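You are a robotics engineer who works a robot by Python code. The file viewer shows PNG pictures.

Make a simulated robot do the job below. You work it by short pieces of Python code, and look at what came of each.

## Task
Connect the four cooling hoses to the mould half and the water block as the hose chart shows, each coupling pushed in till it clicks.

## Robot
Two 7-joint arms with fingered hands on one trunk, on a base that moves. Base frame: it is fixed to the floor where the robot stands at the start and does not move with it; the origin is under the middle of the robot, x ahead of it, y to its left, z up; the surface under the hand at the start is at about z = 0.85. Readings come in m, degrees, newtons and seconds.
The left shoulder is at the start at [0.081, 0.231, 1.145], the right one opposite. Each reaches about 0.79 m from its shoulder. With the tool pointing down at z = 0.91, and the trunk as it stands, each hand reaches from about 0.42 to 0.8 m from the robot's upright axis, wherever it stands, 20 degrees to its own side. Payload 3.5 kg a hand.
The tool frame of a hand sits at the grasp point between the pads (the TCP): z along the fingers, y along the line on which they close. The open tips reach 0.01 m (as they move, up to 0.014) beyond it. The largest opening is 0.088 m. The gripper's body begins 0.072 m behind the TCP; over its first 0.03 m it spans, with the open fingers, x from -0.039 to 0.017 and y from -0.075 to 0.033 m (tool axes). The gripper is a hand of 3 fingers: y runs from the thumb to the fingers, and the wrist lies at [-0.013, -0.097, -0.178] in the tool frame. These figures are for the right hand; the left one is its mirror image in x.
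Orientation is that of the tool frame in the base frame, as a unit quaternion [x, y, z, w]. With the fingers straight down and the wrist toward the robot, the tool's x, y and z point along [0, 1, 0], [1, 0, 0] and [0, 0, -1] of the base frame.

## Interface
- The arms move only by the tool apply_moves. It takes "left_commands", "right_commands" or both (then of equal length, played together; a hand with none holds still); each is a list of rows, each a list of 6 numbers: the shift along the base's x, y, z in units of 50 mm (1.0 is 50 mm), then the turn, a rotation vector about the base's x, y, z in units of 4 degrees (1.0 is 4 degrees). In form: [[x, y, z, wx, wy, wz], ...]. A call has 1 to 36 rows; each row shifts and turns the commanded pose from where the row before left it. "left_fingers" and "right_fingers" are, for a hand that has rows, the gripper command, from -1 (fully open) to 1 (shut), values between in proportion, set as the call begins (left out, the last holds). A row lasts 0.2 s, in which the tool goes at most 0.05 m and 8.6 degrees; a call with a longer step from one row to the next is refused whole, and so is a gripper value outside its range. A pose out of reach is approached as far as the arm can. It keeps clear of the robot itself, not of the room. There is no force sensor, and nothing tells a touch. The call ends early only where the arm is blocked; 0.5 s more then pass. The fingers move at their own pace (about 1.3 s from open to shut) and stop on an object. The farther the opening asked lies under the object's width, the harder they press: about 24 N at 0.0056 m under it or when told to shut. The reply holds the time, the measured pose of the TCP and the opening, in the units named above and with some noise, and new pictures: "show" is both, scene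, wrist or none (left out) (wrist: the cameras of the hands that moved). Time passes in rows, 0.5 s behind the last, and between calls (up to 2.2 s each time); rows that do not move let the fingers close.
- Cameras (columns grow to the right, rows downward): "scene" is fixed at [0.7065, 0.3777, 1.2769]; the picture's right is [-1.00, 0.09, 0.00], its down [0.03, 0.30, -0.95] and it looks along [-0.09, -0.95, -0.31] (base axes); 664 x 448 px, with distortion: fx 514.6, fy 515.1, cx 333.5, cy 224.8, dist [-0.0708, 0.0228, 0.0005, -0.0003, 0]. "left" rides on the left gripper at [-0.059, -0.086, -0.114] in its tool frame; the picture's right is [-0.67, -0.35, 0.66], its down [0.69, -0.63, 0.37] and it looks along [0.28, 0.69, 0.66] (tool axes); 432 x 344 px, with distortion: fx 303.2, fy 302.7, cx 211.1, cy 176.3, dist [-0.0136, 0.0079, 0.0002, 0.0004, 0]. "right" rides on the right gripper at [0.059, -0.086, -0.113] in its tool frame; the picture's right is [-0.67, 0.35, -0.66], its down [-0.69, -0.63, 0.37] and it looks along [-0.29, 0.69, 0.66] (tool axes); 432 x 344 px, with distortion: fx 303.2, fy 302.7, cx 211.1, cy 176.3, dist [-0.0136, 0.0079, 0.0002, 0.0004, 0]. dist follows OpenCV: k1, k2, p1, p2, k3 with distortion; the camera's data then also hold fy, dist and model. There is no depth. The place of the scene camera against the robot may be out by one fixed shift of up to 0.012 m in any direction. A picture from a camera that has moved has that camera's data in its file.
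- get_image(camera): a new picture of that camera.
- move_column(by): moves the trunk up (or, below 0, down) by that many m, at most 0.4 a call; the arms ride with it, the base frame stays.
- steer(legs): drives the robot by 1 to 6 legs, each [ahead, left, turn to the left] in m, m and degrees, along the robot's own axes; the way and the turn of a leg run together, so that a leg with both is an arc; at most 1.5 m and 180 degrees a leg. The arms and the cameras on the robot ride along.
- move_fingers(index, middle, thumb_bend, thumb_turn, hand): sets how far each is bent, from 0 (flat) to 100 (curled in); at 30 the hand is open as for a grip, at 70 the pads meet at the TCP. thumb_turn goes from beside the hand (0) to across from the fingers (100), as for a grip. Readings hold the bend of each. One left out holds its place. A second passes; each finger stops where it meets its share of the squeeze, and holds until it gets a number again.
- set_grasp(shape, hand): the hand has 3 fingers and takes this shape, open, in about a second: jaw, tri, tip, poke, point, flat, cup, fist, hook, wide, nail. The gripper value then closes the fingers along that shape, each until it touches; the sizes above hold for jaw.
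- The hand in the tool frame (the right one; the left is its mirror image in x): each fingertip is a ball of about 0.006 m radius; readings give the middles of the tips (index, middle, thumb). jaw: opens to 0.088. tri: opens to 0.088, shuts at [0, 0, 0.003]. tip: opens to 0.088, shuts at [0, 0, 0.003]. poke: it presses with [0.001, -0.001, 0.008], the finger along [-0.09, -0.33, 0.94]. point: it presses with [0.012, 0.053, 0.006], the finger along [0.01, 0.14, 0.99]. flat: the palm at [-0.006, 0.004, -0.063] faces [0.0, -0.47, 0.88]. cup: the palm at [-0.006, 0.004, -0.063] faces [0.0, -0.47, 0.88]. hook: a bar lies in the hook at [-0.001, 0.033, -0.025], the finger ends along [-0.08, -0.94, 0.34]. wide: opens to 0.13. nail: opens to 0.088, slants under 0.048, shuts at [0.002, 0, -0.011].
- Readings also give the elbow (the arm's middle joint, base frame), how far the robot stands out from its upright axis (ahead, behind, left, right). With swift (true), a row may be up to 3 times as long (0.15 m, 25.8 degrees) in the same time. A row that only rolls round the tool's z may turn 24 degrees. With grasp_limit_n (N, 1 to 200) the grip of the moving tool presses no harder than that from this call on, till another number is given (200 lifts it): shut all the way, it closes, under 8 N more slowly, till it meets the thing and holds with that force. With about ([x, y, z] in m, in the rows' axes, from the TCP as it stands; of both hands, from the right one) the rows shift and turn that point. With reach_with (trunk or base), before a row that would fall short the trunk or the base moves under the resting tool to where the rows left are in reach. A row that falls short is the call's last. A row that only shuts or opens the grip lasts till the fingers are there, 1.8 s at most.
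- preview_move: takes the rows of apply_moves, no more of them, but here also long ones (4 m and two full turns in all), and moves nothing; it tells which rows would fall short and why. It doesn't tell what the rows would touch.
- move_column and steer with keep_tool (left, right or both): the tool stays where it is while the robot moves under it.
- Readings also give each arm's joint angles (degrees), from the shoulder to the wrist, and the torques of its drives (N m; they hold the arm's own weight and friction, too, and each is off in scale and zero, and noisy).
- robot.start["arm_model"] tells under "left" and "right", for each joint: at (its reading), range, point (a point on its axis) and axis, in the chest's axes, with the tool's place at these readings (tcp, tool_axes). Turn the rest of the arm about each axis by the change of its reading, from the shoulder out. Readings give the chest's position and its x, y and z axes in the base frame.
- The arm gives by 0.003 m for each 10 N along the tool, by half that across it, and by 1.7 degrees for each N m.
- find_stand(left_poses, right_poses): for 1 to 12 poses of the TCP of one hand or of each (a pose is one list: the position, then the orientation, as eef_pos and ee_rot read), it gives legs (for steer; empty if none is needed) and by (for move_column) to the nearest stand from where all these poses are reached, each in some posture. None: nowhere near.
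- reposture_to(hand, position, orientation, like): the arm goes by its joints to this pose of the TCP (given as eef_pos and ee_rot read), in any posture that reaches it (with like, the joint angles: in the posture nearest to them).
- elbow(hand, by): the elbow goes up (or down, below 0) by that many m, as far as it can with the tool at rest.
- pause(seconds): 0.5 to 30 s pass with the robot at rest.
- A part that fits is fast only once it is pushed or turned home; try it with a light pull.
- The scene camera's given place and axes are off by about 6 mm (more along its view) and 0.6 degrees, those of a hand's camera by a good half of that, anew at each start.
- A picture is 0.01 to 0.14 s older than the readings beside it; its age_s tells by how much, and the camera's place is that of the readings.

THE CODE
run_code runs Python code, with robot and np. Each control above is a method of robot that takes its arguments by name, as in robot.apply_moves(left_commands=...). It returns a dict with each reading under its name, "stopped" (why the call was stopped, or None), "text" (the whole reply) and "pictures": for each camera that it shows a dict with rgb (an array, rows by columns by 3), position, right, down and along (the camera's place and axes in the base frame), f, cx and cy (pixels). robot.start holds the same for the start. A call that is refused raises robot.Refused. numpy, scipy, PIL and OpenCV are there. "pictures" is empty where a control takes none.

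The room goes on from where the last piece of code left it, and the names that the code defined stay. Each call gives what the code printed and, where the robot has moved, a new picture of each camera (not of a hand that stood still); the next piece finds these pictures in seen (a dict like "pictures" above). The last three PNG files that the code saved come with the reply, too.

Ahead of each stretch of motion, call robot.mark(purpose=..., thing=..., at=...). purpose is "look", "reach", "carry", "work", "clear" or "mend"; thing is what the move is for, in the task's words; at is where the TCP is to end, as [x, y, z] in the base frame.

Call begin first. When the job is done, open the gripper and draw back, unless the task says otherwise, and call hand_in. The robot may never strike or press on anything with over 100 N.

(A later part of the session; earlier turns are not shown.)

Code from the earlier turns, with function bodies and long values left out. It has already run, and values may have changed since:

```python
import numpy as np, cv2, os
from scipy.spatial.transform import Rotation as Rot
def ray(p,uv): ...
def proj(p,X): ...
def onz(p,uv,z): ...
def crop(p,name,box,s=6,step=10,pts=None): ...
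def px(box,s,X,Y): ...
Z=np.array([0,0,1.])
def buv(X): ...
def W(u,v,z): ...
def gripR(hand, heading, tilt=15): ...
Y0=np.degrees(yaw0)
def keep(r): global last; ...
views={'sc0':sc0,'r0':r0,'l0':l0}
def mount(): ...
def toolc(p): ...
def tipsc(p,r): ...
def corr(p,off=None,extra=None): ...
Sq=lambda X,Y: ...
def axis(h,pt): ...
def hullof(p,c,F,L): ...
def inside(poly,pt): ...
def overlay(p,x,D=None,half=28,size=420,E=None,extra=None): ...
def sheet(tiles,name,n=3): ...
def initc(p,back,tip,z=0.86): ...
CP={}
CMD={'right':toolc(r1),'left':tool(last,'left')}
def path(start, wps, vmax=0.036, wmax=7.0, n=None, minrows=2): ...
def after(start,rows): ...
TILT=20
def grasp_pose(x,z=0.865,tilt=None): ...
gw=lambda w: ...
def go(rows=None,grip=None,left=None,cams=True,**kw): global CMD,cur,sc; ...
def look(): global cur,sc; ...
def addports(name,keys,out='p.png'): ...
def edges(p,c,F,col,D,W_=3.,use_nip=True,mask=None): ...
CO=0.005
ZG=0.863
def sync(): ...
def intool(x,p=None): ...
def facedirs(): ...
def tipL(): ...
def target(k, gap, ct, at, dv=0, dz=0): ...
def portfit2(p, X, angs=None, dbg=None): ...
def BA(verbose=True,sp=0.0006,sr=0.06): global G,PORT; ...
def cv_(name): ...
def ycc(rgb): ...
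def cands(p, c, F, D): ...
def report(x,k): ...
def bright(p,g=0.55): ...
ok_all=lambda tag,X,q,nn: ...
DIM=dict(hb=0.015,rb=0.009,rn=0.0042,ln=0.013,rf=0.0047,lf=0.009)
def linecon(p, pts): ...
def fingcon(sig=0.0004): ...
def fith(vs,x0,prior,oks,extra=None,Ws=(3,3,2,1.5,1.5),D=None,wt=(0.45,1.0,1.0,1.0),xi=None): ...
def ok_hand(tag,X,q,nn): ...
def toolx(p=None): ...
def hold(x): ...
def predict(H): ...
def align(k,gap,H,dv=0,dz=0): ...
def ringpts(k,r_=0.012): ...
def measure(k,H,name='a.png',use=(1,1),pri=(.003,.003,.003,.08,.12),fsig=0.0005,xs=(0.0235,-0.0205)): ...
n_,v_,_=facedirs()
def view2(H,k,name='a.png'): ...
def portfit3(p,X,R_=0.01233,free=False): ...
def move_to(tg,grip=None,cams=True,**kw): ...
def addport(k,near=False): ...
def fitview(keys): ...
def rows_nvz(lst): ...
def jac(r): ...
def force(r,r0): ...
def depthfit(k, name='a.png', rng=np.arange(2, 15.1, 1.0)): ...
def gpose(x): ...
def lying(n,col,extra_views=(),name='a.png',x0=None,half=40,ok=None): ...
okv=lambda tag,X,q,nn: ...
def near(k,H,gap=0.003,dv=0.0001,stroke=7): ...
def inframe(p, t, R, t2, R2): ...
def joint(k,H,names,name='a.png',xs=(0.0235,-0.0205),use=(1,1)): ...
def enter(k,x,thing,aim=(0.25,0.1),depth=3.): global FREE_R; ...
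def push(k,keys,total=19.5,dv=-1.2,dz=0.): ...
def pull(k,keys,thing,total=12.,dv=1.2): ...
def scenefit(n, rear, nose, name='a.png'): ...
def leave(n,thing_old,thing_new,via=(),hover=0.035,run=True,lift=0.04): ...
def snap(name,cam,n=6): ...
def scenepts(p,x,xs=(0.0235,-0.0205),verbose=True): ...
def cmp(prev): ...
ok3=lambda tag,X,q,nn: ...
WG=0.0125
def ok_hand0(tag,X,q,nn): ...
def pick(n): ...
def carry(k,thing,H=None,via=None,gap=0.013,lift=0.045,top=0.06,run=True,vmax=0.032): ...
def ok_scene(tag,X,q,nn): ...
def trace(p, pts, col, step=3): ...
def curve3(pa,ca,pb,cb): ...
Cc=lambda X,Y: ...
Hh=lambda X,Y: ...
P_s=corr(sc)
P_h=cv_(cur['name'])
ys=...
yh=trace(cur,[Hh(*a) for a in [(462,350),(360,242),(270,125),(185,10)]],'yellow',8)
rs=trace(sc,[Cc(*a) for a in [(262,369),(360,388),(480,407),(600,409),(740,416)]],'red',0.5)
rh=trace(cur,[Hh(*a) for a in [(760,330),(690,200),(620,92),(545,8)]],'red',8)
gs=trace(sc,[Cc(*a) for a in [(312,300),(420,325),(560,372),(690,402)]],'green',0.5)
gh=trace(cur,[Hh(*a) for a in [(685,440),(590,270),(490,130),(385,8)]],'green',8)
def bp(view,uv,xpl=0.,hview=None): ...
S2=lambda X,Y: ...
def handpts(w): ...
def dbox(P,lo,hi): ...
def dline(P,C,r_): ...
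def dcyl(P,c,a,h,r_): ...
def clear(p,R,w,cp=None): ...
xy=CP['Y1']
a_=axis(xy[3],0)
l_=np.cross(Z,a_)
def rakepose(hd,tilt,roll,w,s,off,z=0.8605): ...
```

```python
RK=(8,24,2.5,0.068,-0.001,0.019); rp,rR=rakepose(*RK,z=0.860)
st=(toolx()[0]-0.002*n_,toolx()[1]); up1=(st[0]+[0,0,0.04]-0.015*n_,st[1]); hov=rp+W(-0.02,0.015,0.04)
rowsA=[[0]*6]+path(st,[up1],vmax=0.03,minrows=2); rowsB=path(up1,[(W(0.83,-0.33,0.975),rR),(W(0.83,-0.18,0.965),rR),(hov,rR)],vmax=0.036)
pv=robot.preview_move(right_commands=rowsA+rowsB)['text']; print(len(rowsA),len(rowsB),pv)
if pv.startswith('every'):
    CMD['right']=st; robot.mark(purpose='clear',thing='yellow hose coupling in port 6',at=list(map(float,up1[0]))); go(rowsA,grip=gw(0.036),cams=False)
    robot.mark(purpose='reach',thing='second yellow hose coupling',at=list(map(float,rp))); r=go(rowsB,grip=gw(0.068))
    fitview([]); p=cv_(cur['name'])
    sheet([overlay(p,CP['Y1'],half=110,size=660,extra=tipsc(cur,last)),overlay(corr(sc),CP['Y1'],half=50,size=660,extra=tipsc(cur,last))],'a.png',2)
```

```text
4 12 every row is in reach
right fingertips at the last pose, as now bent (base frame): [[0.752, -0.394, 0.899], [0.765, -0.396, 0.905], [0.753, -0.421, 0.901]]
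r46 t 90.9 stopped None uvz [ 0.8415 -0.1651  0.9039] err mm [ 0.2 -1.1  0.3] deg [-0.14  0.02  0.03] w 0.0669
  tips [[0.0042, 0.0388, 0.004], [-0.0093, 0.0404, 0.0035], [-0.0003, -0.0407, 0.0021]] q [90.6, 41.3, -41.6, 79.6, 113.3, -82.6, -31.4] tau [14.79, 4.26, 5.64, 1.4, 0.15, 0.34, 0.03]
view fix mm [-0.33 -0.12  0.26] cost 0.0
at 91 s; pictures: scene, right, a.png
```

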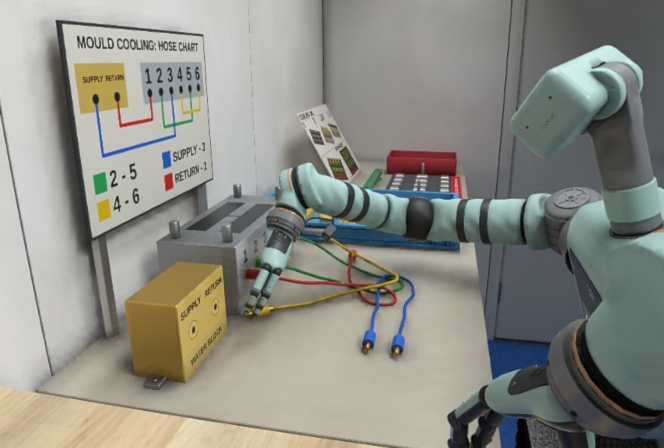

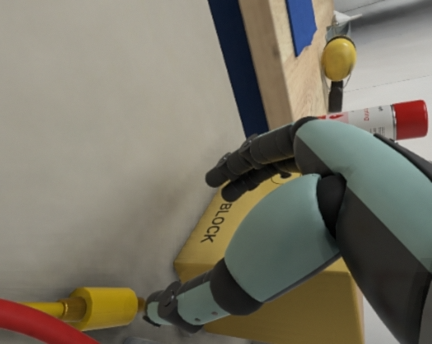

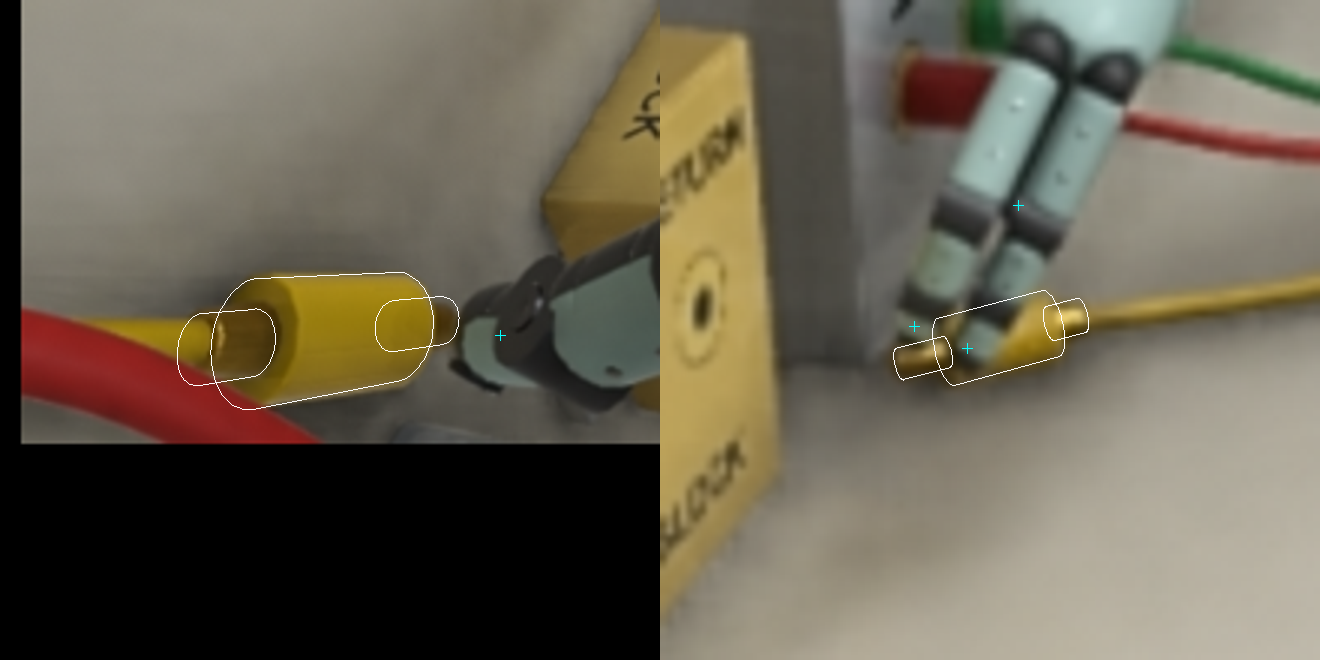

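```python
okY=lambda tag,X,q,nn: tag=='body' and q[0]>84
x,i=fith([cv_(cur['name']),cv_('sc45')],CP['Y1'],np.array([.004,.004,.0005,.15,.01]),[okY,lambda tag,X,q,nn:tag!='rim'],wt=(.6,1)); print(buv(x[:3]),np.degrees(x[3])-Y0,i['n'],i['med'])
CP['Y1']=xy=x; a_=axis(xy[3],0); l_=np.cross(Z,a_); rp,rR=rakepose(*RK,z=0.860); print(clear(rp,rR,0.068,xy))
CMD['right']=toolx()
rows=path(CMD['right'],[(rp+W(-0.005,0.003,0.02),rR),(rp,rR)],vmax=0.014)+[[0]*6]+path((rp,rR),[(rp+0.067*l_,rR)],vmax=0.013)
pv=robot.preview_move(right_commands=rows)['text']; print(len(rows),pv)
robot.mark(purpose='work',thing='second yellow hose coupling, swept clear of the red one',at=list(map(float,rp+0.067*l_)))
r=go(rows)
```

```text
[ 0.8555 -0.2045  0.8621] 40.633761351792174 [113, 59] [0.1, 0.21]
{'mould': '16 thumb', 'block': '19 middle', 'pin': '37 flange', 'table': '2 thumb', 'redcpl': '8 thumb', 'redhose': '8 thumb', 'greenhose': '26 cam', 'yellow': '3 thumb'}
13 every row is in reach
right fingertips at the last pose, as now bent (base frame): [[0.745, -0.327, 0.859], [0.757, -0.328, 0.866], [0.735, -0.407, 0.859]]
r47 t 94.0 stopped None uvz [ 0.817  -0.1291  0.8623] err mm [ 0.  -0.2 -1.3] deg [-0.16 -0.02 -0.02] w 0.0669
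  tips [[0.0042, 0.0388, 0.004], [-0.0093, 0.0404, 0.0035], [-0.0003, -0.0407, 0.0021]] q [86.8, 38.3, -44.2, 85.8, 104.9, -77.3, -26.8] tau [14.73, 4.12, 6.01, 1.18, 0.2, 0.31, 0.0]
at 94 s; pictures: scene, right
```

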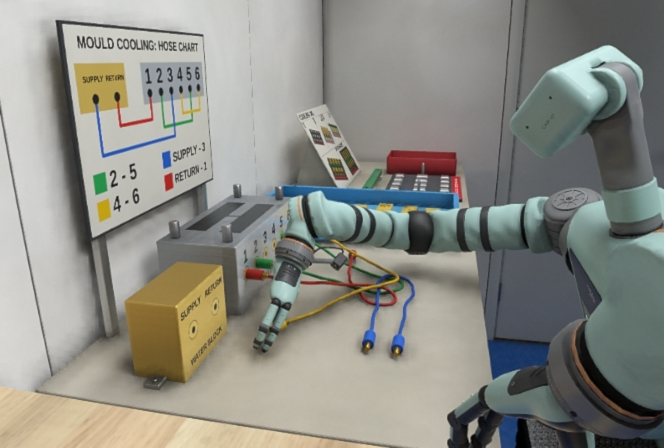

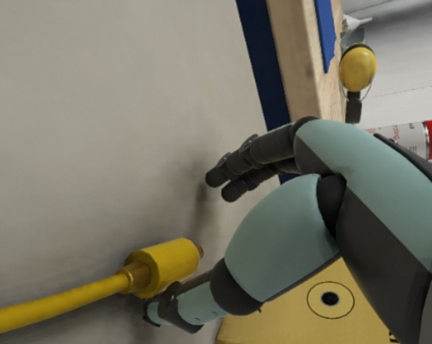

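```python
addport('R'); fitview(['R']); p=cv_(cur['name'])
a=onz(p,(141,276),0.861); b=onz(p,(186,256),0.861); d=(b-a)/np.linalg.norm(b-a)
okY=lambda tag,X,q,nn: not(tag=='fer' and X[0]<-DIM['hb']-DIM['lf']+1e-4) and not(q[1]>279 and q[0]>156)
x=lying('Y1','yellow',x0=np.r_[a+0.015*d,np.arctan2(d[1],d[0]),0],ok=okY,half=60)
gp,gR=gpose(x); print(clear(gp,gR,0.036,x))
```

```text
port R [329.497  298.4376] [-1.25 -1.81]
view fix mm [ 1.55 -0.76 -0.19] cost 6.6
Y1 [ 0.8119 -0.1558  0.8612] heading 57.7 [205] [0.25] moved mm [-43.6  48.8  -0.9]
{'mould': '8 flange', 'block': '53 flange', 'pin': '8 flange', 'table': '0 index', 'redcpl': '27 flange', 'redhose': '32 flange', 'greenhose': '19 cam', 'yellow': '9 middle'}
at 94 s; pictures: a.png
```

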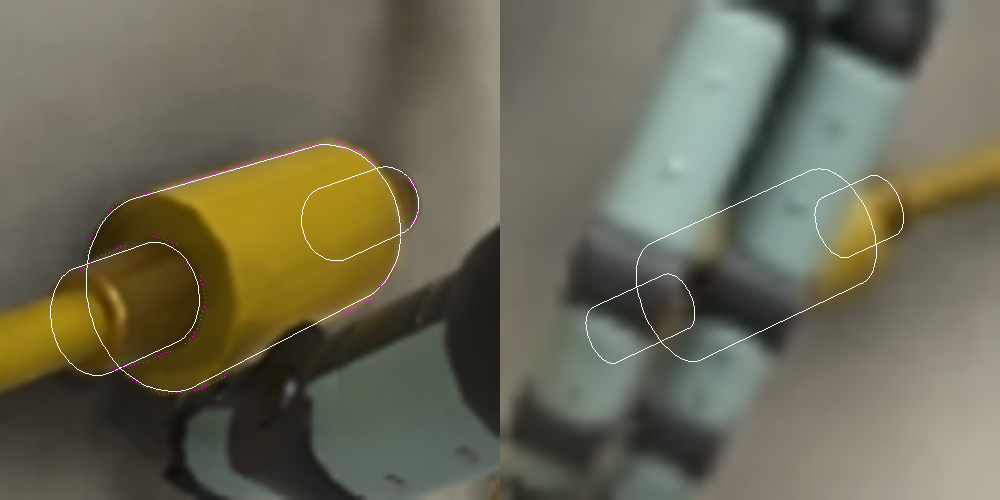

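```python
def gpose2(x,hd):
    h=np.radians(hd+Y0); p=x[:3]-CO*axis(h,0); return np.array([p[0],p[1],ZG]),gripR('right',hd+Y0,TILT)
gp,gR=gpose2(CP['Y1'],48); print(clear(gp,gR,0.036,CP['Y1']))
CMD['right']=toolx(); p_,R_=CMD['right']; l_=np.cross(Z,axis(CP['Y1'][3],0))
rows=path(CMD['right'],[(p_-0.005*l_+[0,0,0.014],R_),(gp+[0,0,0.028],gR)],vmax=0.02,wmax=7.5)
pv=robot.preview_move(right_commands=rows+[[0,0,-0.56,0,0,0]])['text']; print(len(rows),pv)
robot.mark(purpose='reach',thing='second yellow hose coupling',at=list(map(float,gp)))
r=go(rows); fitview([])
x=lying('Y1','yellow',ok=ok_all,half=55)
```

```text
{'mould': '17 flange', 'block': '62 flange', 'pin': '24 flange', 'table': '0 index', 'redcpl': '29 flange', 'redhose': '32 thumb', 'greenhose': '23 cam', 'yellow': '8 middle'}
8 every row is in reach
right fingertips at the last pose, as now bent (base frame): [[0.701, -0.362, 0.857], [0.712, -0.354, 0.862], [0.745, -0.428, 0.86]]
r48 t 96.2 stopped None uvz [ 0.8078 -0.1601  0.8899] err mm [-0.8 -0.6 -1.1] deg [-0.05  0.23  0.01] w 0.0669
  tips [[0.0042, 0.0388, 0.004], [-0.0093, 0.0404, 0.0035], [-0.0003, -0.0407, 0.0021]] q [96.5, 32.7, -42.3, 58.4, 145.9, -116.1, -58.5] tau [16.75, 4.71, 4.53, 1.91, 0.35, 0.27, 0.07]
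view fix mm [-0.28  0.38 -0.14] cost 0.0
Y1 [ 0.8133 -0.158   0.8607] heading 58.5 [214] [0.22] moved mm [ 1.4 -2.2 -0.5]
at 96 s; pictures: scene, right, a.png
```

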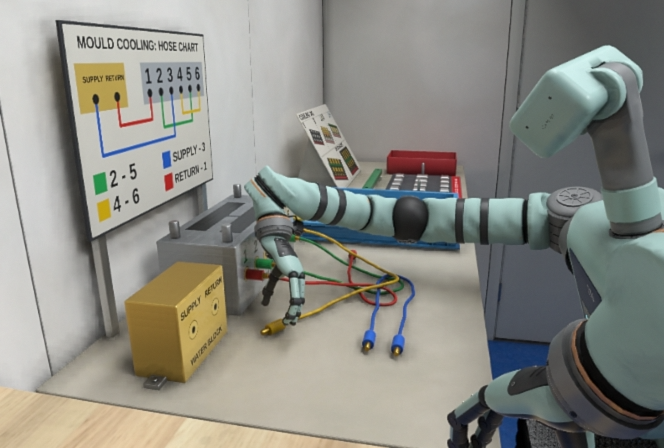

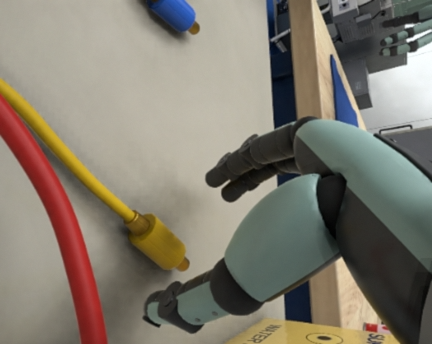

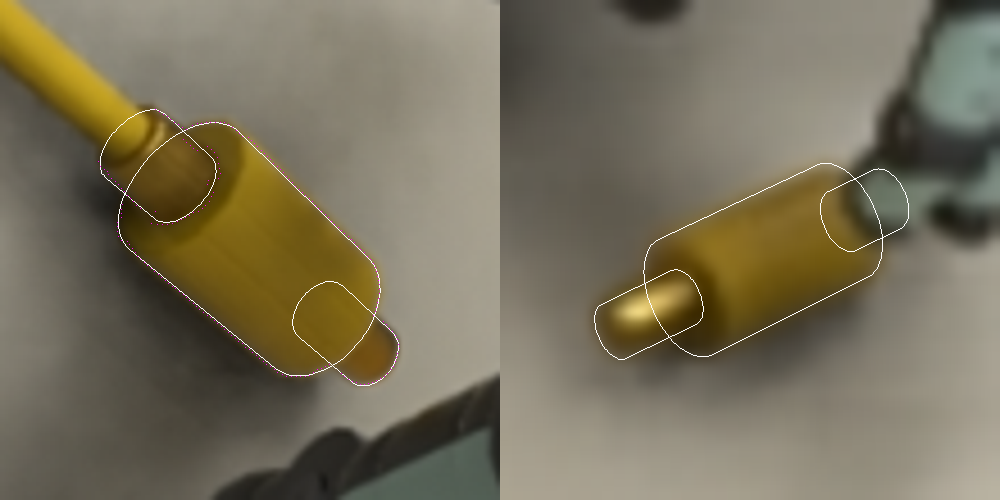

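```python
gp,gR=gpose2(CP['Y1'],50); print(clear(gp,gR,0.04,CP['Y1']))
r=move_to((gp+[0,0,0.0004],gR),grip=gw(0.04),vmax=0.012); fitview([]); t,R=toolx(); e=t-gp; print('off mm',np.round(R.T@e*1e3,1),t[2])
if abs(e[2])<0.0016 and np.linalg.norm(e[:2])<0.003:
    r=go([[0]*6],grip=gw(WG)); fitview([]); crop(bright(cur),'a.png',(150,185,250,295),7,step=5)
```

```text
{'mould': '14 flange', 'block': '62 flange', 'pin': '21 flange', 'table': '0 index', 'redcpl': '28 flange', 'redhose': '30 thumb', 'greenhose': '23 cam', 'yellow': '10 middle'}
r49 t 97.4 stopped None uvz [ 0.8113 -0.1611  0.8643] err mm [1.2 0.7 0.9] deg [-0.03 -0.02 -0.24] w 0.039
  tips [[0.0051, 0.0255, 0.0023], [-0.0093, 0.0252, 0.0028], [0.0004, -0.0245, 0.0016]] q [94.5, 31.2, -42.1, 56.6, 144.2, -116.4, -62.5] tau [16.44, 4.24, 4.48, 2.08, 0.31, 0.26, 0.05]
view fix mm [ 0.42  0.11 -0.29] cost 0.0
off mm [-1.9 -0.6 -1.2] 0.8647893732090309
at 97 s; pictures: scene, right
```

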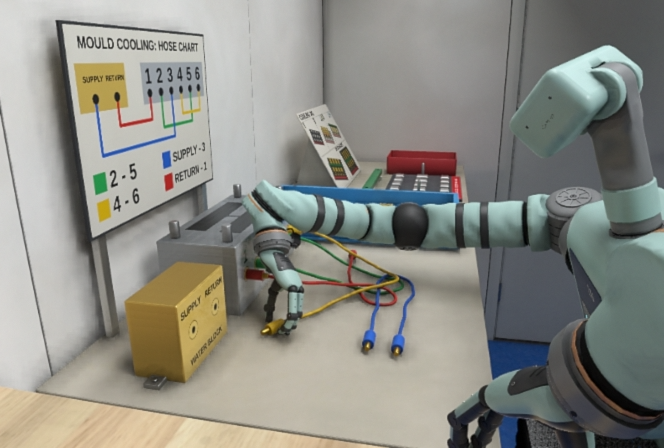

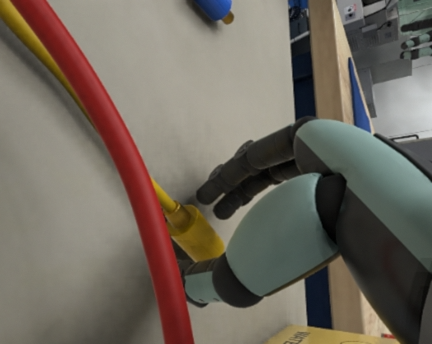

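```python
d=-0.7*e; CMD['right']=toolx()
go([list(d/0.05)+[0,0,0]],cams=False)
r=go([[0]*6],grip=gw(WG)); fitview([]); crop(bright(cur),'a.png',(150,185,250,295),7,step=5)
```

```text
moving right 86
r50 t 99.2 stopped None uvz [ 0.8098 -0.162   0.8633] err mm [-0.6 -0.4 -0.2] deg [ 0.03 -0.03  0.03] w 0.0176
  tips [[0.0049, 0.0129, 0.0021], [-0.009, 0.0138, 0.0017], [-0.0003, -0.0122, 0.0005]] q [94.1, 31.5, -42.1, 57.5, 144.0, -116.1, -62.3] tau [16.33, 4.26, 4.59, 1.73, 0.33, 0.26, 0.04]
view fix mm [ 0.17 -0.16  0.69] cost 0.0
at 99 s; pictures: scene, right, a.png
```

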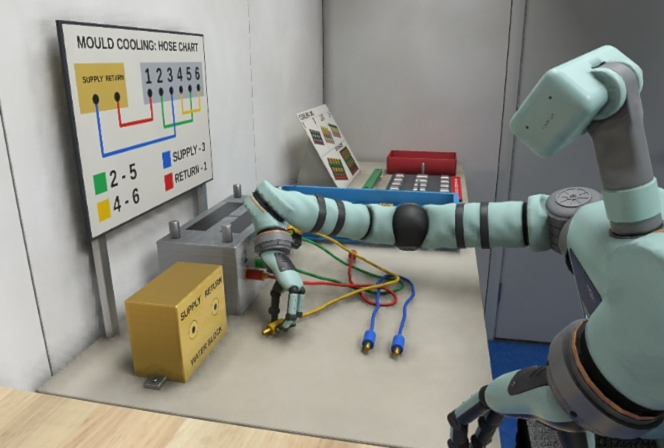

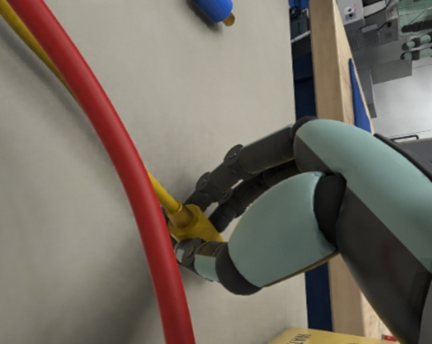

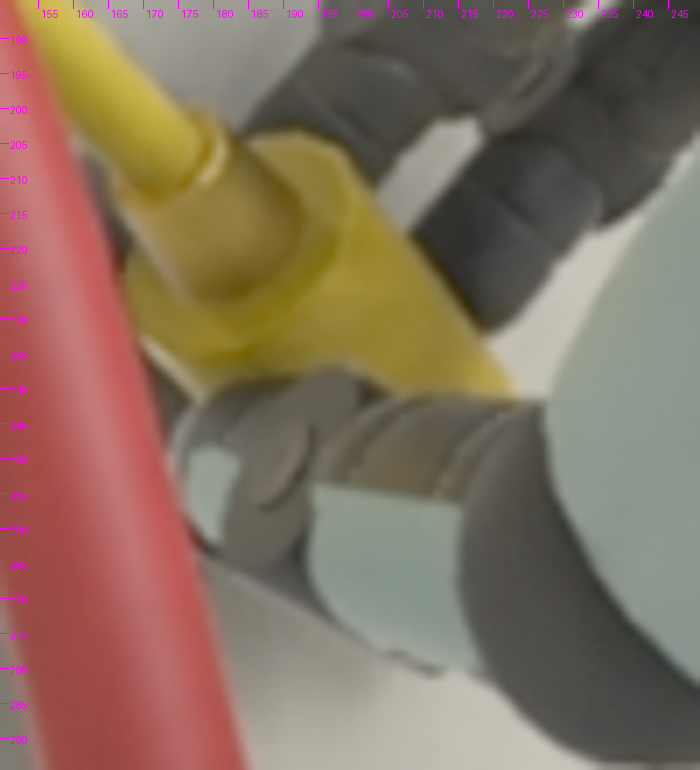

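```python
okY=lambda tag,X,q,nn: ok_hand(tag,X,q,nn) and q[0]>168
x=lying('Y1','yellow',ok=okY,half=55); H=hold(x); print(H)
Hc=(H[0],H[1]+np.array([0,-0.03,0])); Hc=(Hc[0],Hc[1]/np.linalg.norm(Hc[1]))
r=carry(4,'second yellow hose coupling to port 4',H=Hc,via=[W(0.795,-0.175,0.96),W(0.79,-0.28,0.972),W(0.80,-0.38,0.955)],lift=0.055,run=False)
```

```text
Y1 [ 0.8115 -0.1579  0.8611] heading 59.4 [108] [0.47] moved mm [-1.8  0.   0.4]
(array([-0.003 ,  0.0008,  0.0033]), array([-0.9241,  0.1677,  0.3434]))
17 every row is in reach
at 99 s; pictures: scene, a.png
```

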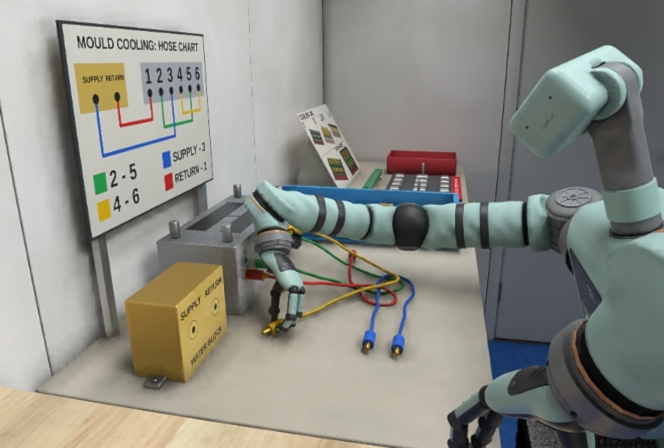

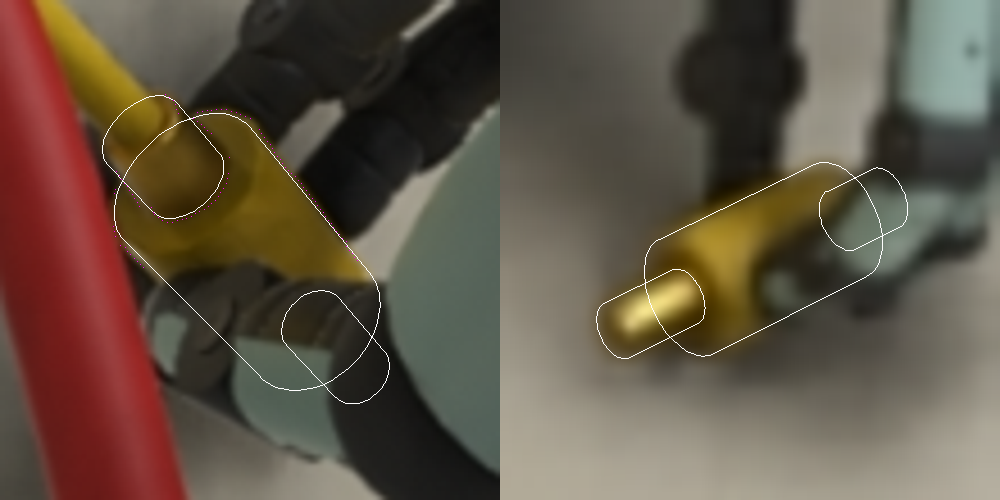

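```python
Hc=(H[0],H[1]+np.array([0,-0.08,0])); Hc=(Hc[0],Hc[1]/np.linalg.norm(Hc[1]))
r=carry(4,'second yellow hose coupling to port 4',H=Hc,via=[W(0.795,-0.175,0.96),W(0.79,-0.28,0.972),W(0.80,-0.38,0.955)],lift=0.055)
SM=('b','b'); addport(4,True); fitview([4]); scenepts(corr(sc),predict(Hc)); x=joint(4,Hc,[cur['name']])
```

```text
17 every row is in reach
r51 t 103.5 stopped None uvz [ 0.843  -0.3926  0.9184] err mm [-0.5 -0.6 -0.3] deg [-0.04 -0.33  0.33] w 0.0162
  tips [[0.0038, 0.0119, 0.003], [-0.0087, 0.0133, 0.0019], [-0.0001, -0.0126, 0.0017]] q [81.3, 66.4, -34.5, 79.9, 128.6, -90.5, -36.3] tau [13.39, 6.6, 5.64, 0.54, 0.19, 0.25, 0.09]
port 4 [230.4717 277.49  ] [-0.47  0.41] 27 0.032
view fix mm [-0.23 -0.39  0.22] cost 0.0
   scene pt b 0.0235 [282.23 245.46] off 0.45 width px 3.3
   scene pt b -0.0205 [302.93 246.56] off 0.09 width px 4.11
[127, 18] [0.18, 0.22] [0.2 0.5]
tip rel port: gap 12.0 left -0.97 up -1.77 mm; yaw -0.9 pitch -1.3
  fingers (along,left,up) mm [[-7.1, 11.5, -1.4], [4.1, 12.1, 4.3], [-5.7, -13.2, 1.2]] radial [11.5 12.8 13.3]
  hold (array([-0.0044,  0.0006,  0.0045]), array([-0.9251,  0.0678,  0.3737]))
at 104 s; pictures: scene, right, a.png
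```

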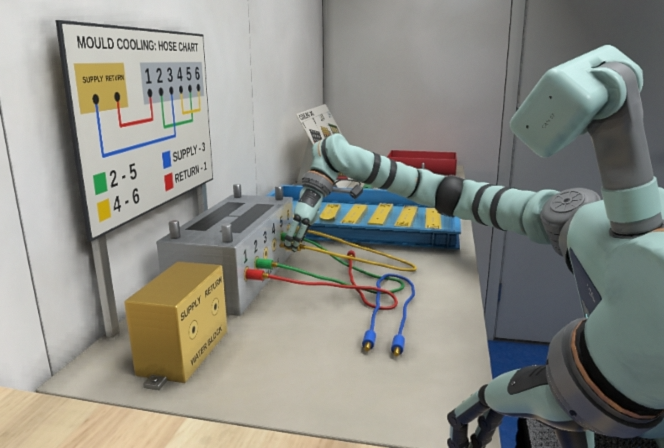

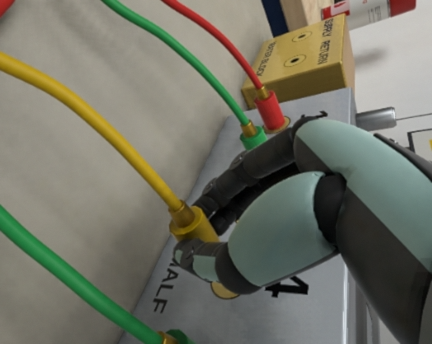

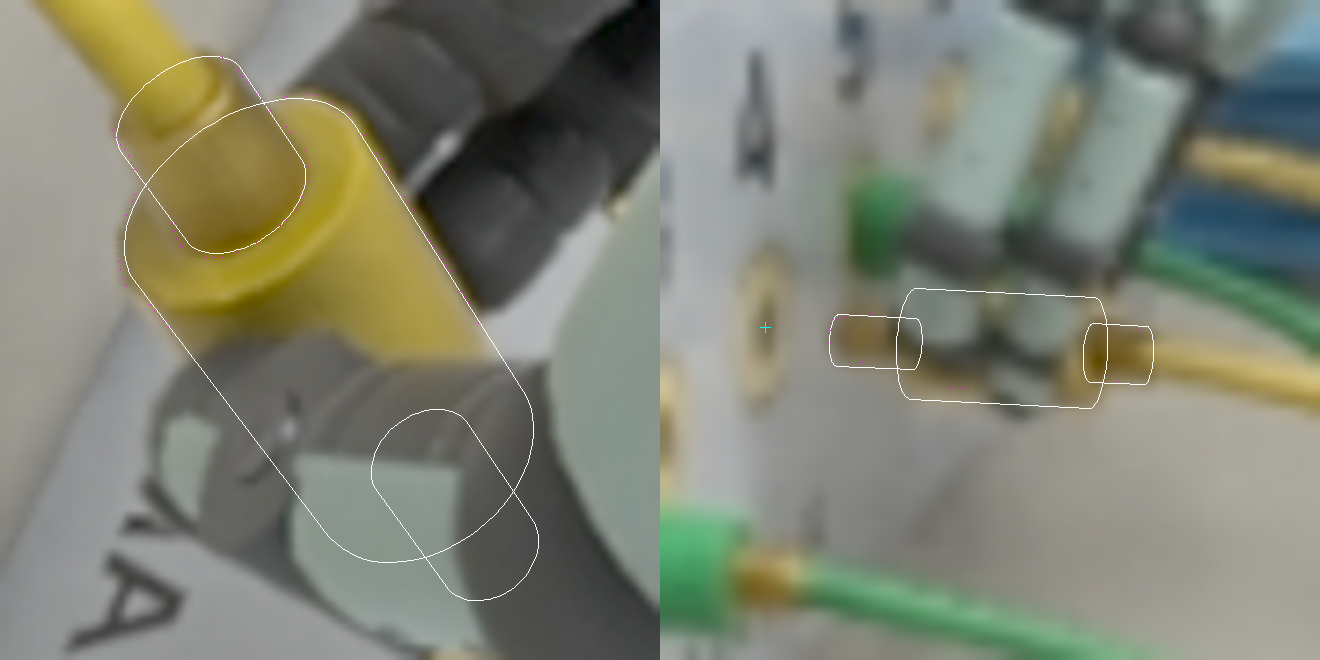

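```python
x[2]+=0.0003; x[4]+=np.radians(0.5)
H=hold(x); prev=cur['name']; r=near(4,H,gap=0.003,stroke=6)
addport(4,True); addport('R'); fitview([4,'R'])
for SM in (('br','br'),('b','b')): scenepts(corr(sc),predict(H))
x1=joint(4,H,[cur['name']],None); x=joint(4,H,[prev,cur['name']]); cmp(prev)
crop(sc,'c.png',(262,231,307,257),28,step=5,pts=proj(corr(sc),[x1[:3]+axis(x1[3],x1[4])*a for a in (0.028,0.0235,-0.0205,-0.03)]+[PORT[4]]))
```

```text
r52 t 104.5 stopped None uvz [ 0.8513 -0.3939  0.9182] err mm [-0.4 -2.1 -0.8] deg [ 0.12  0.35 -0.16] w 0.0157
  tips [[0.0038, 0.0119, 0.003], [-0.0093, 0.0129, 0.0034], [-0.0014, -0.0125, 0.0024]] q [82.3, 64.8, -34.5, 76.9, 128.8, -91.5, -38.3] tau [13.64, 6.16, 5.82, 0.75, 0.2, 0.33, 0.03]
port 4 [222.1795 271.2211] [-2.14 -1.09] 15 0.037
port R [291.2811  58.6583] [-2.25 -0.94]
view fix mm [ 1.47 -1.23  1.15] cost 5.0
   scene pt br 0.0235 [277.29 244.41] off -0.18 width px 4.05
   scene pt br -0.0205 [297.84 245.7 ] off -0.16 width px 4.09
   scene pt b 0.0235 [277.28 244.65] off 0.07 width px 3.67
   scene pt b -0.0205 [297.85 245.48] off -0.37 width px 4.09
[117, 19] [0.22, 0.4] [0.1 0.3]
tip rel port: gap 3.0 left 0.22 up -0.35 mm; yaw 0.8 pitch -1.4
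  fingers (along,left,up) mm [[-7.5, 10.1, -3.2], [4.8, 10.0, 1.5], [-5.0, -14.6, -0.8]] radial [10.6 10.2 14.6]
  hold (array([-0.0047,  0.0002,  0.004 ]), array([-0.9204,  0.0839,  0.3819]))
[123, 20, 117, 19] [0.29, 0.25, 0.34, 0.4] [ 0.7  1.7 -0.3 -1.3]
tip rel port: gap 3.2 left 0.12 up -0.43 mm; yaw 0.2 pitch -1.0
  fingers (along,left,up) mm [[-7.5, 9.8, -2.9], [4.8, 9.9, 1.7], [-4.8, -14.8, -0.5]] radial [10.3 10.1 14.8]
  hold (array([-0.0045,  0.0004,  0.0041]), array([-0.9235,  0.0739,  0.3764]))
at 104 s; pictures: scene, right, a.png, b.png, c.png
```

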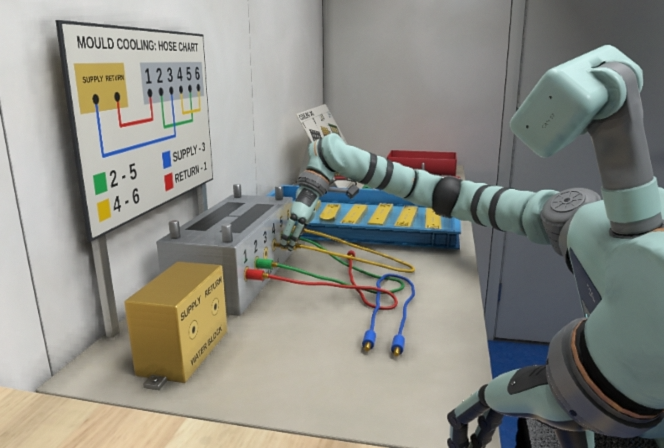

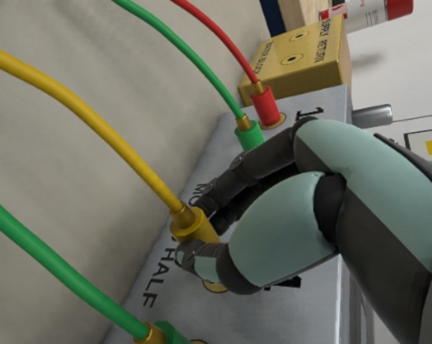

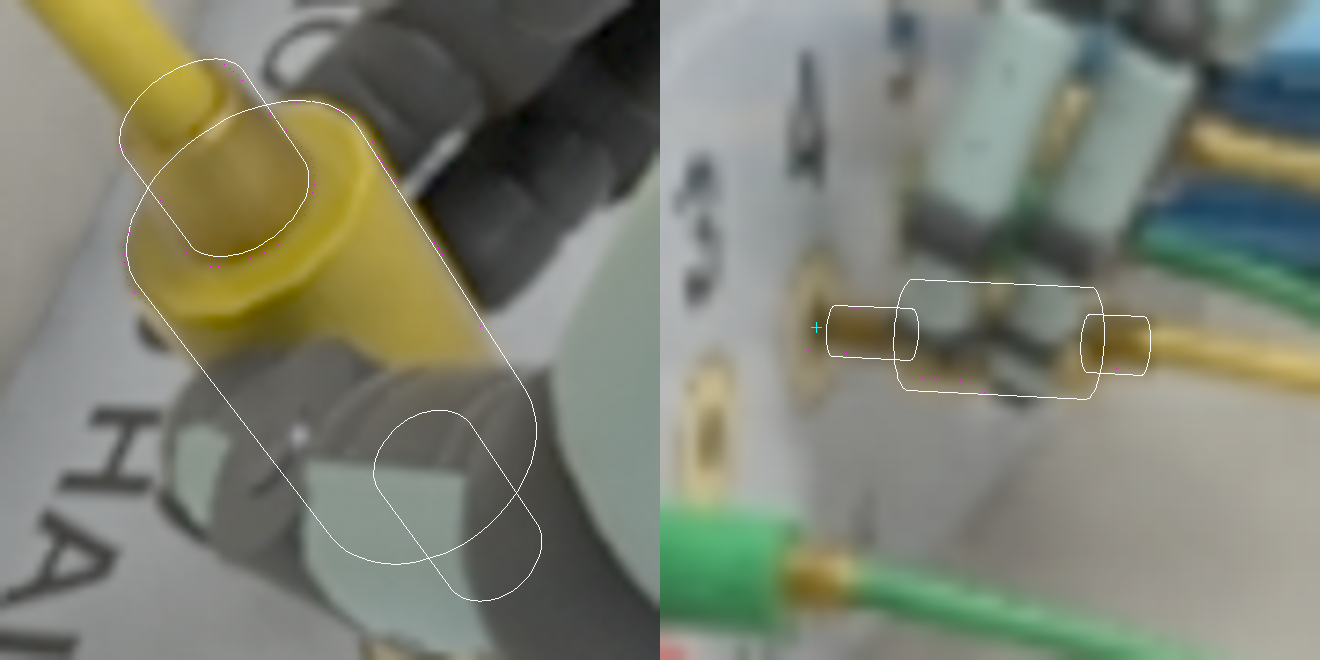

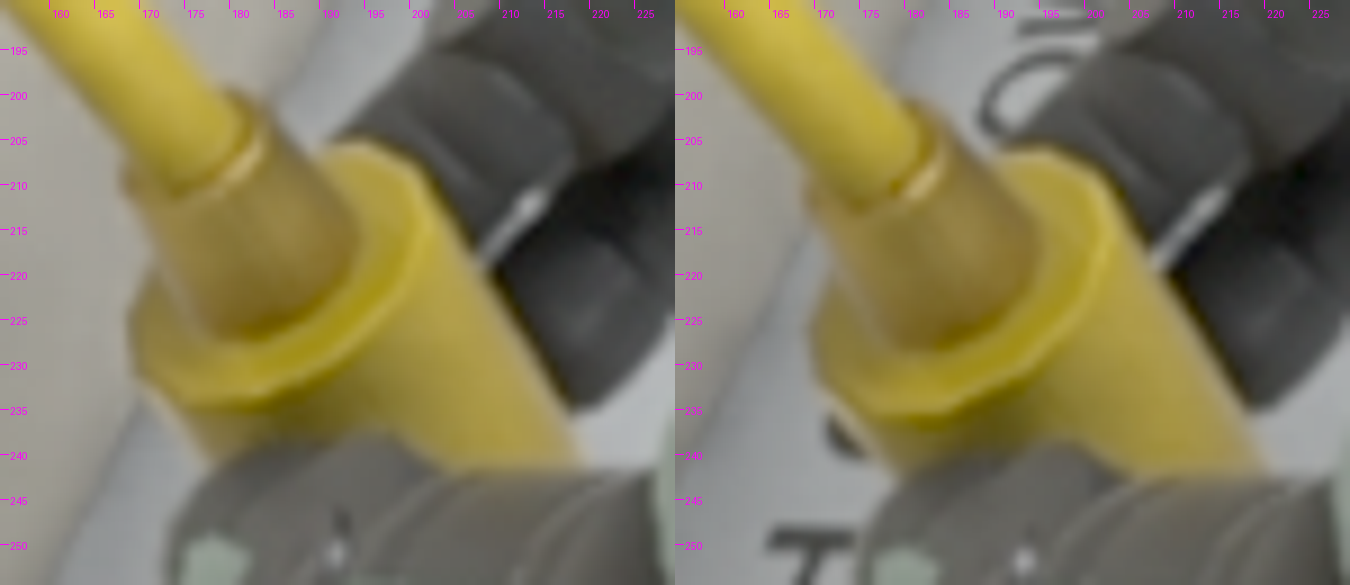

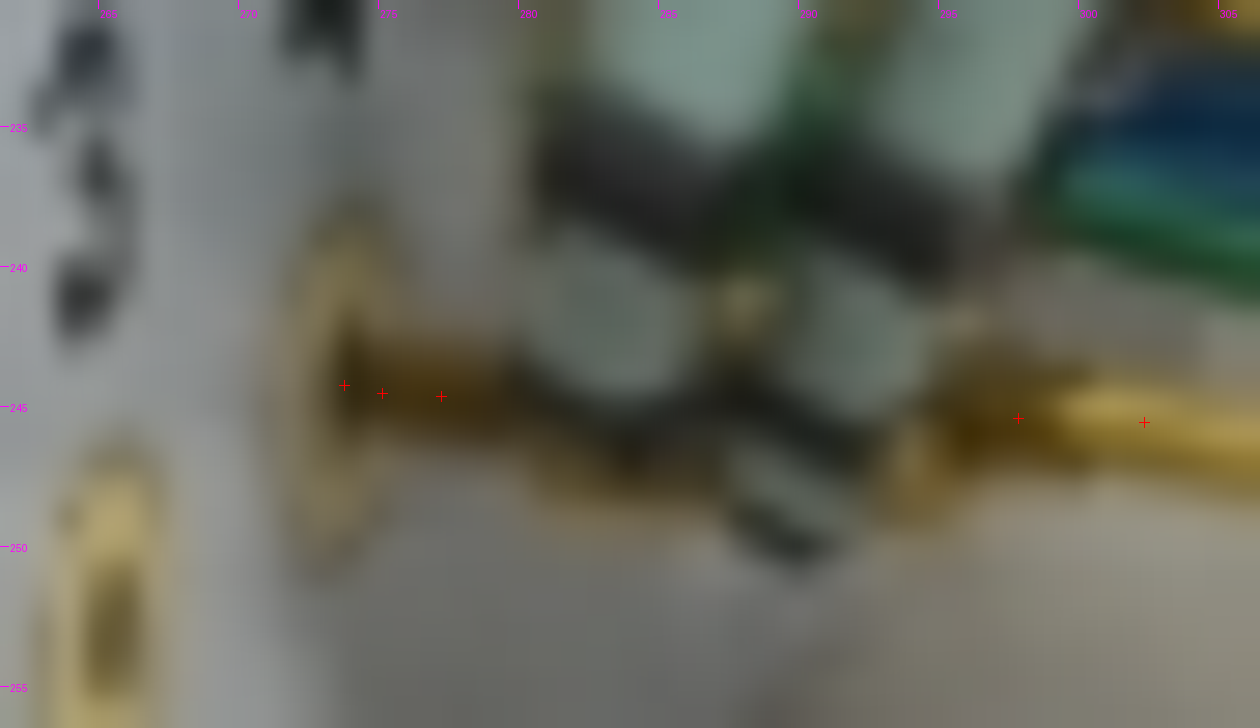

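```python
H=hold(x1); r=enter(4,x1,'yellow hose coupling into port 4',depth=4.,aim=(0.3,-0.1))
addport('R'); fitview(['R'])
x=joint(4,H,[cur['name']],xs=(0.021,-0.0205),use=(0,1))
```

```text
trim 0.08 0.25
r53 t 105.7 stopped None uvz [ 0.8587 -0.3921  0.9202] err mm [ 0.1 -0.5  0.9] deg [ 0.05  0.09 -0.02] w 0.0151
  tips [[0.005, 0.0124, 0.0032], [-0.0093, 0.0129, 0.0034], [-0.0002, -0.0126, 0.0023]] q [83.2, 63.6, -34.8, 74.6, 128.6, -92.1, -39.2] tau [13.22, 6.47, 5.58, 0.52, -0.15, 0.44, -0.03]
force [ 2.6 -0.2 -0.8]
port R [290.0164  53.6088] [-2.74  2.26]
view fix mm [-1.45 -0.    0.05] cost 1.6
[124, 15] [0.23, 0.12] [0.6]
tip rel port: gap -3.2 left 0.20 up -0.01 mm; yaw 1.8 pitch 0.6
  fingers (along,left,up) mm [[-7.2, 13.1, -0.9], [6.3, 12.2, 3.9], [-5.2, -12.2, 1.7]] radial [13.2 12.9 12.3]
  hold (array([-0.0044,  0.0005,  0.0043]), array([-0.9321,  0.1009,  0.3478]))
at 106 s; pictures: scene, right, a.png
```

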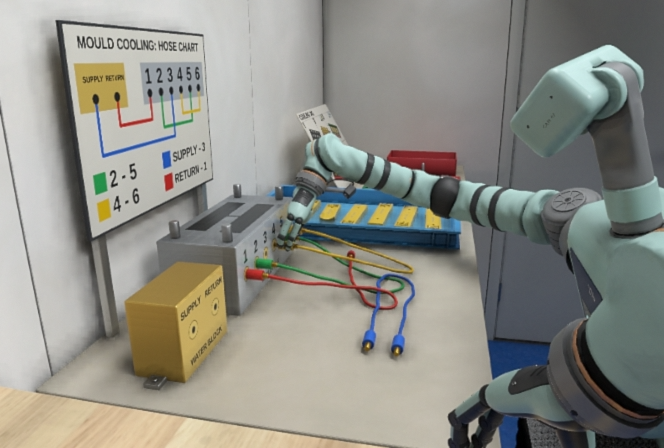

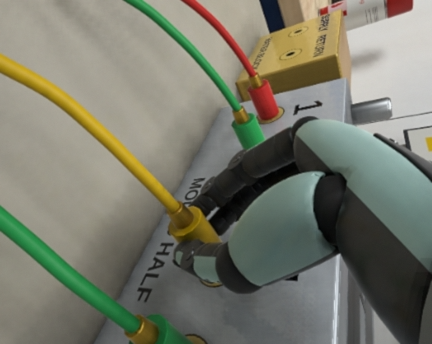

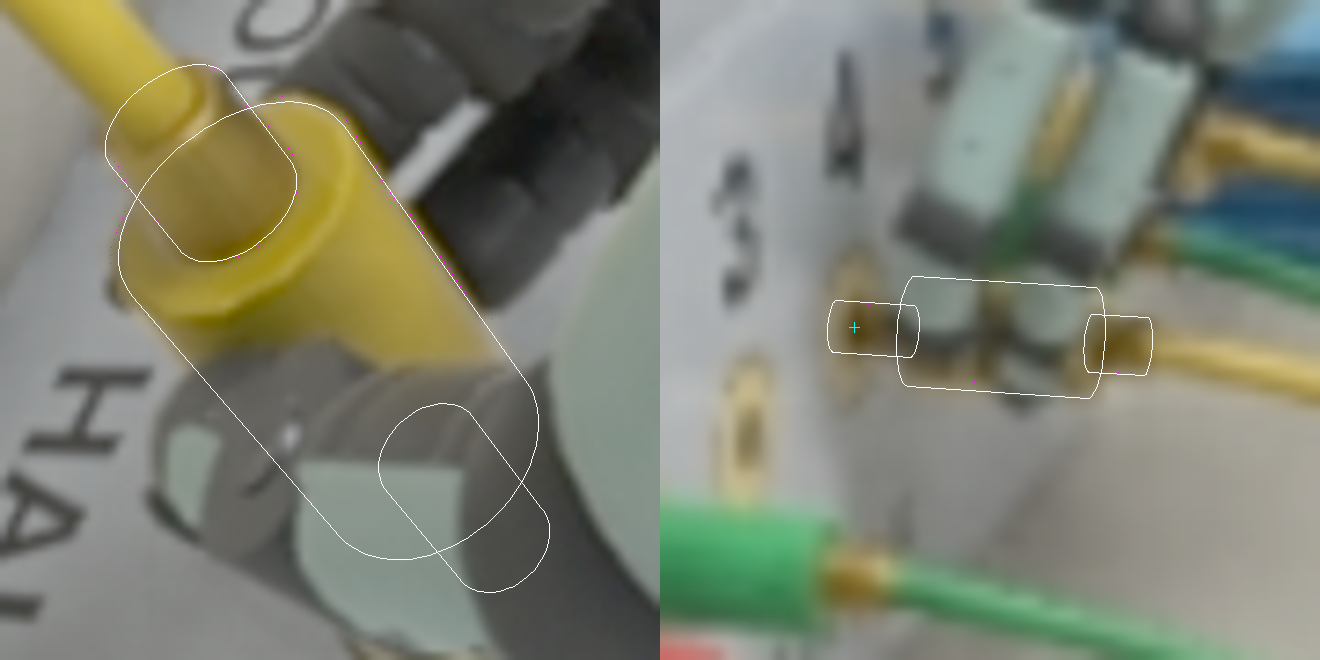

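```python
x=push(4,[],total=18,dv=-0.6,dz=-0.5)
```

```text
r54 t 107.4 stopped None uvz [ 0.8722 -0.3923  0.9196] err mm [-4.5  0.   0.8] deg [-0.04  0.04  0.27] w 0.0156
  tips [[0.0064, 0.0122, 0.0029], [-0.0093, 0.0129, 0.0034], [0.0022, -0.0133, 0.0019]] q [85.9, 60.5, -35.5, 68.1, 128.4, -93.9, -41.6] tau [14.23, 7.43, 5.55, -0.58, -1.31, 1.05, -0.3]
force [12.3 -1.6 -1.1]
view fix mm [ 0.73  0.7  -0.17] cost 0.0
search 15.0 [144, 5] [0.28, 0.53]
tip rel port: gap -12.3 left 0.46 up -0.47 mm; yaw 3.4 pitch -2.5
  fingers (along,left,up) mm [[-3.9, 13.4, -3.0], [10.7, 12.3, 2.8], [-3.6, -12.3, -0.6]] radial [13.8 12.6 12.3]
at 107 s; pictures: scene, right, a.png
```

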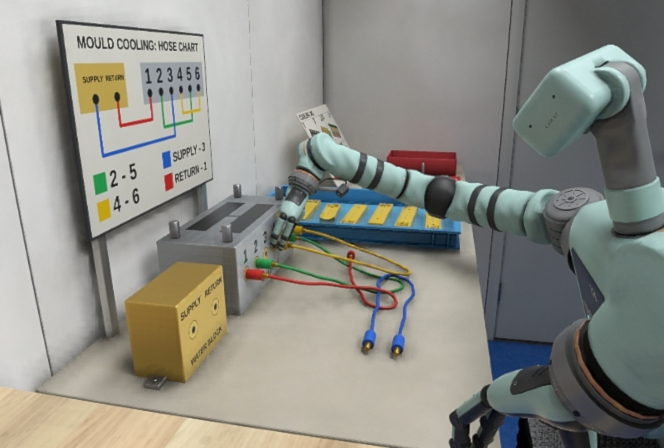

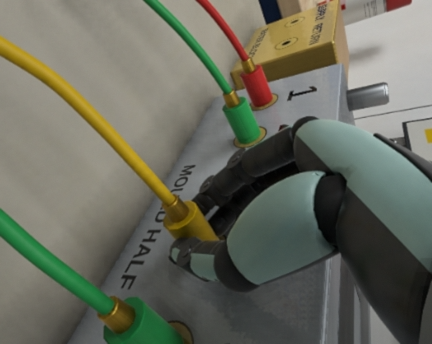

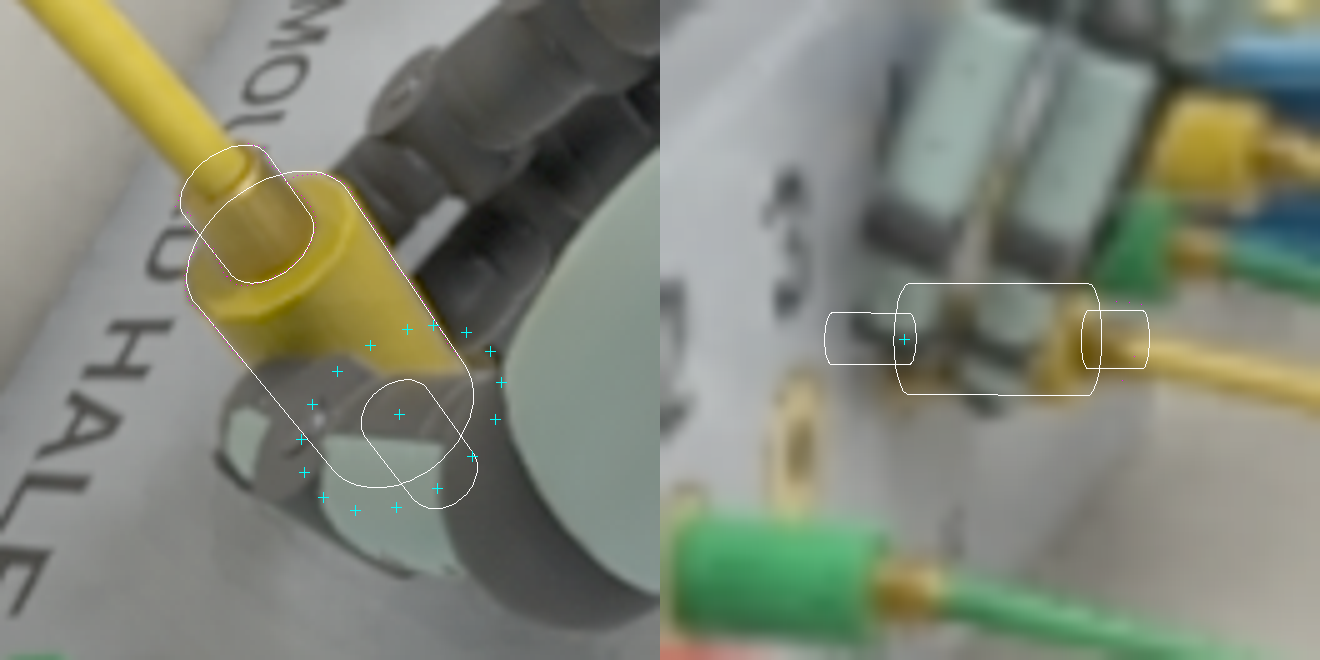

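```python
x=pull(4,[],'yellow hose coupling in port 4, light pull',total=9.5,dv=0.5)
def seated(ks,name='c.png',p=None,half=17,size=440):
    p=corr(sc) if p is None else p; n,v,yd=facedirs()
    sheet([overlay(bright(p,.8),np.r_[PORT[k]-n*DIM['hb'],np.radians(yd),0],half=half,size=size) for k in ks],name,3)
seated([1,2,4,5,6])
```

```text
r55 t 108.5 stopped None uvz [ 0.8697 -0.3927  0.9184] err mm [ 2.6 -0.9 -0.4] deg [-0.06 -0.21 -0.04] w 0.0152
  tips [[0.0058, 0.0117, 0.0037], [-0.0093, 0.0129, 0.0034], [-0.0019, -0.013, 0.0017]] q [84.5, 62.1, -34.9, 71.5, 128.2, -92.7, -40.4] tau [11.7, 6.76, 4.47, 1.86, 0.66, -0.38, 0.23]
force [-6.8 -0.5 -1.8]
view fix mm [ 0.14 -0.17  0.26] cost 0.0
search 15.0 [131, 6] [0.21, 0.57]
tip rel port: gap -12.6 left 0.73 up -0.12 mm; yaw 4.3 pitch -0.3
  fingers (along,left,up) mm [[-5.7, 12.8, -3.9], [8.2, 12.0, 2.0], [-3.0, -12.6, 0.7]] radial [13.4 12.1 12.6]
at 108 s; pictures: scene, right, b.png, c.png
```

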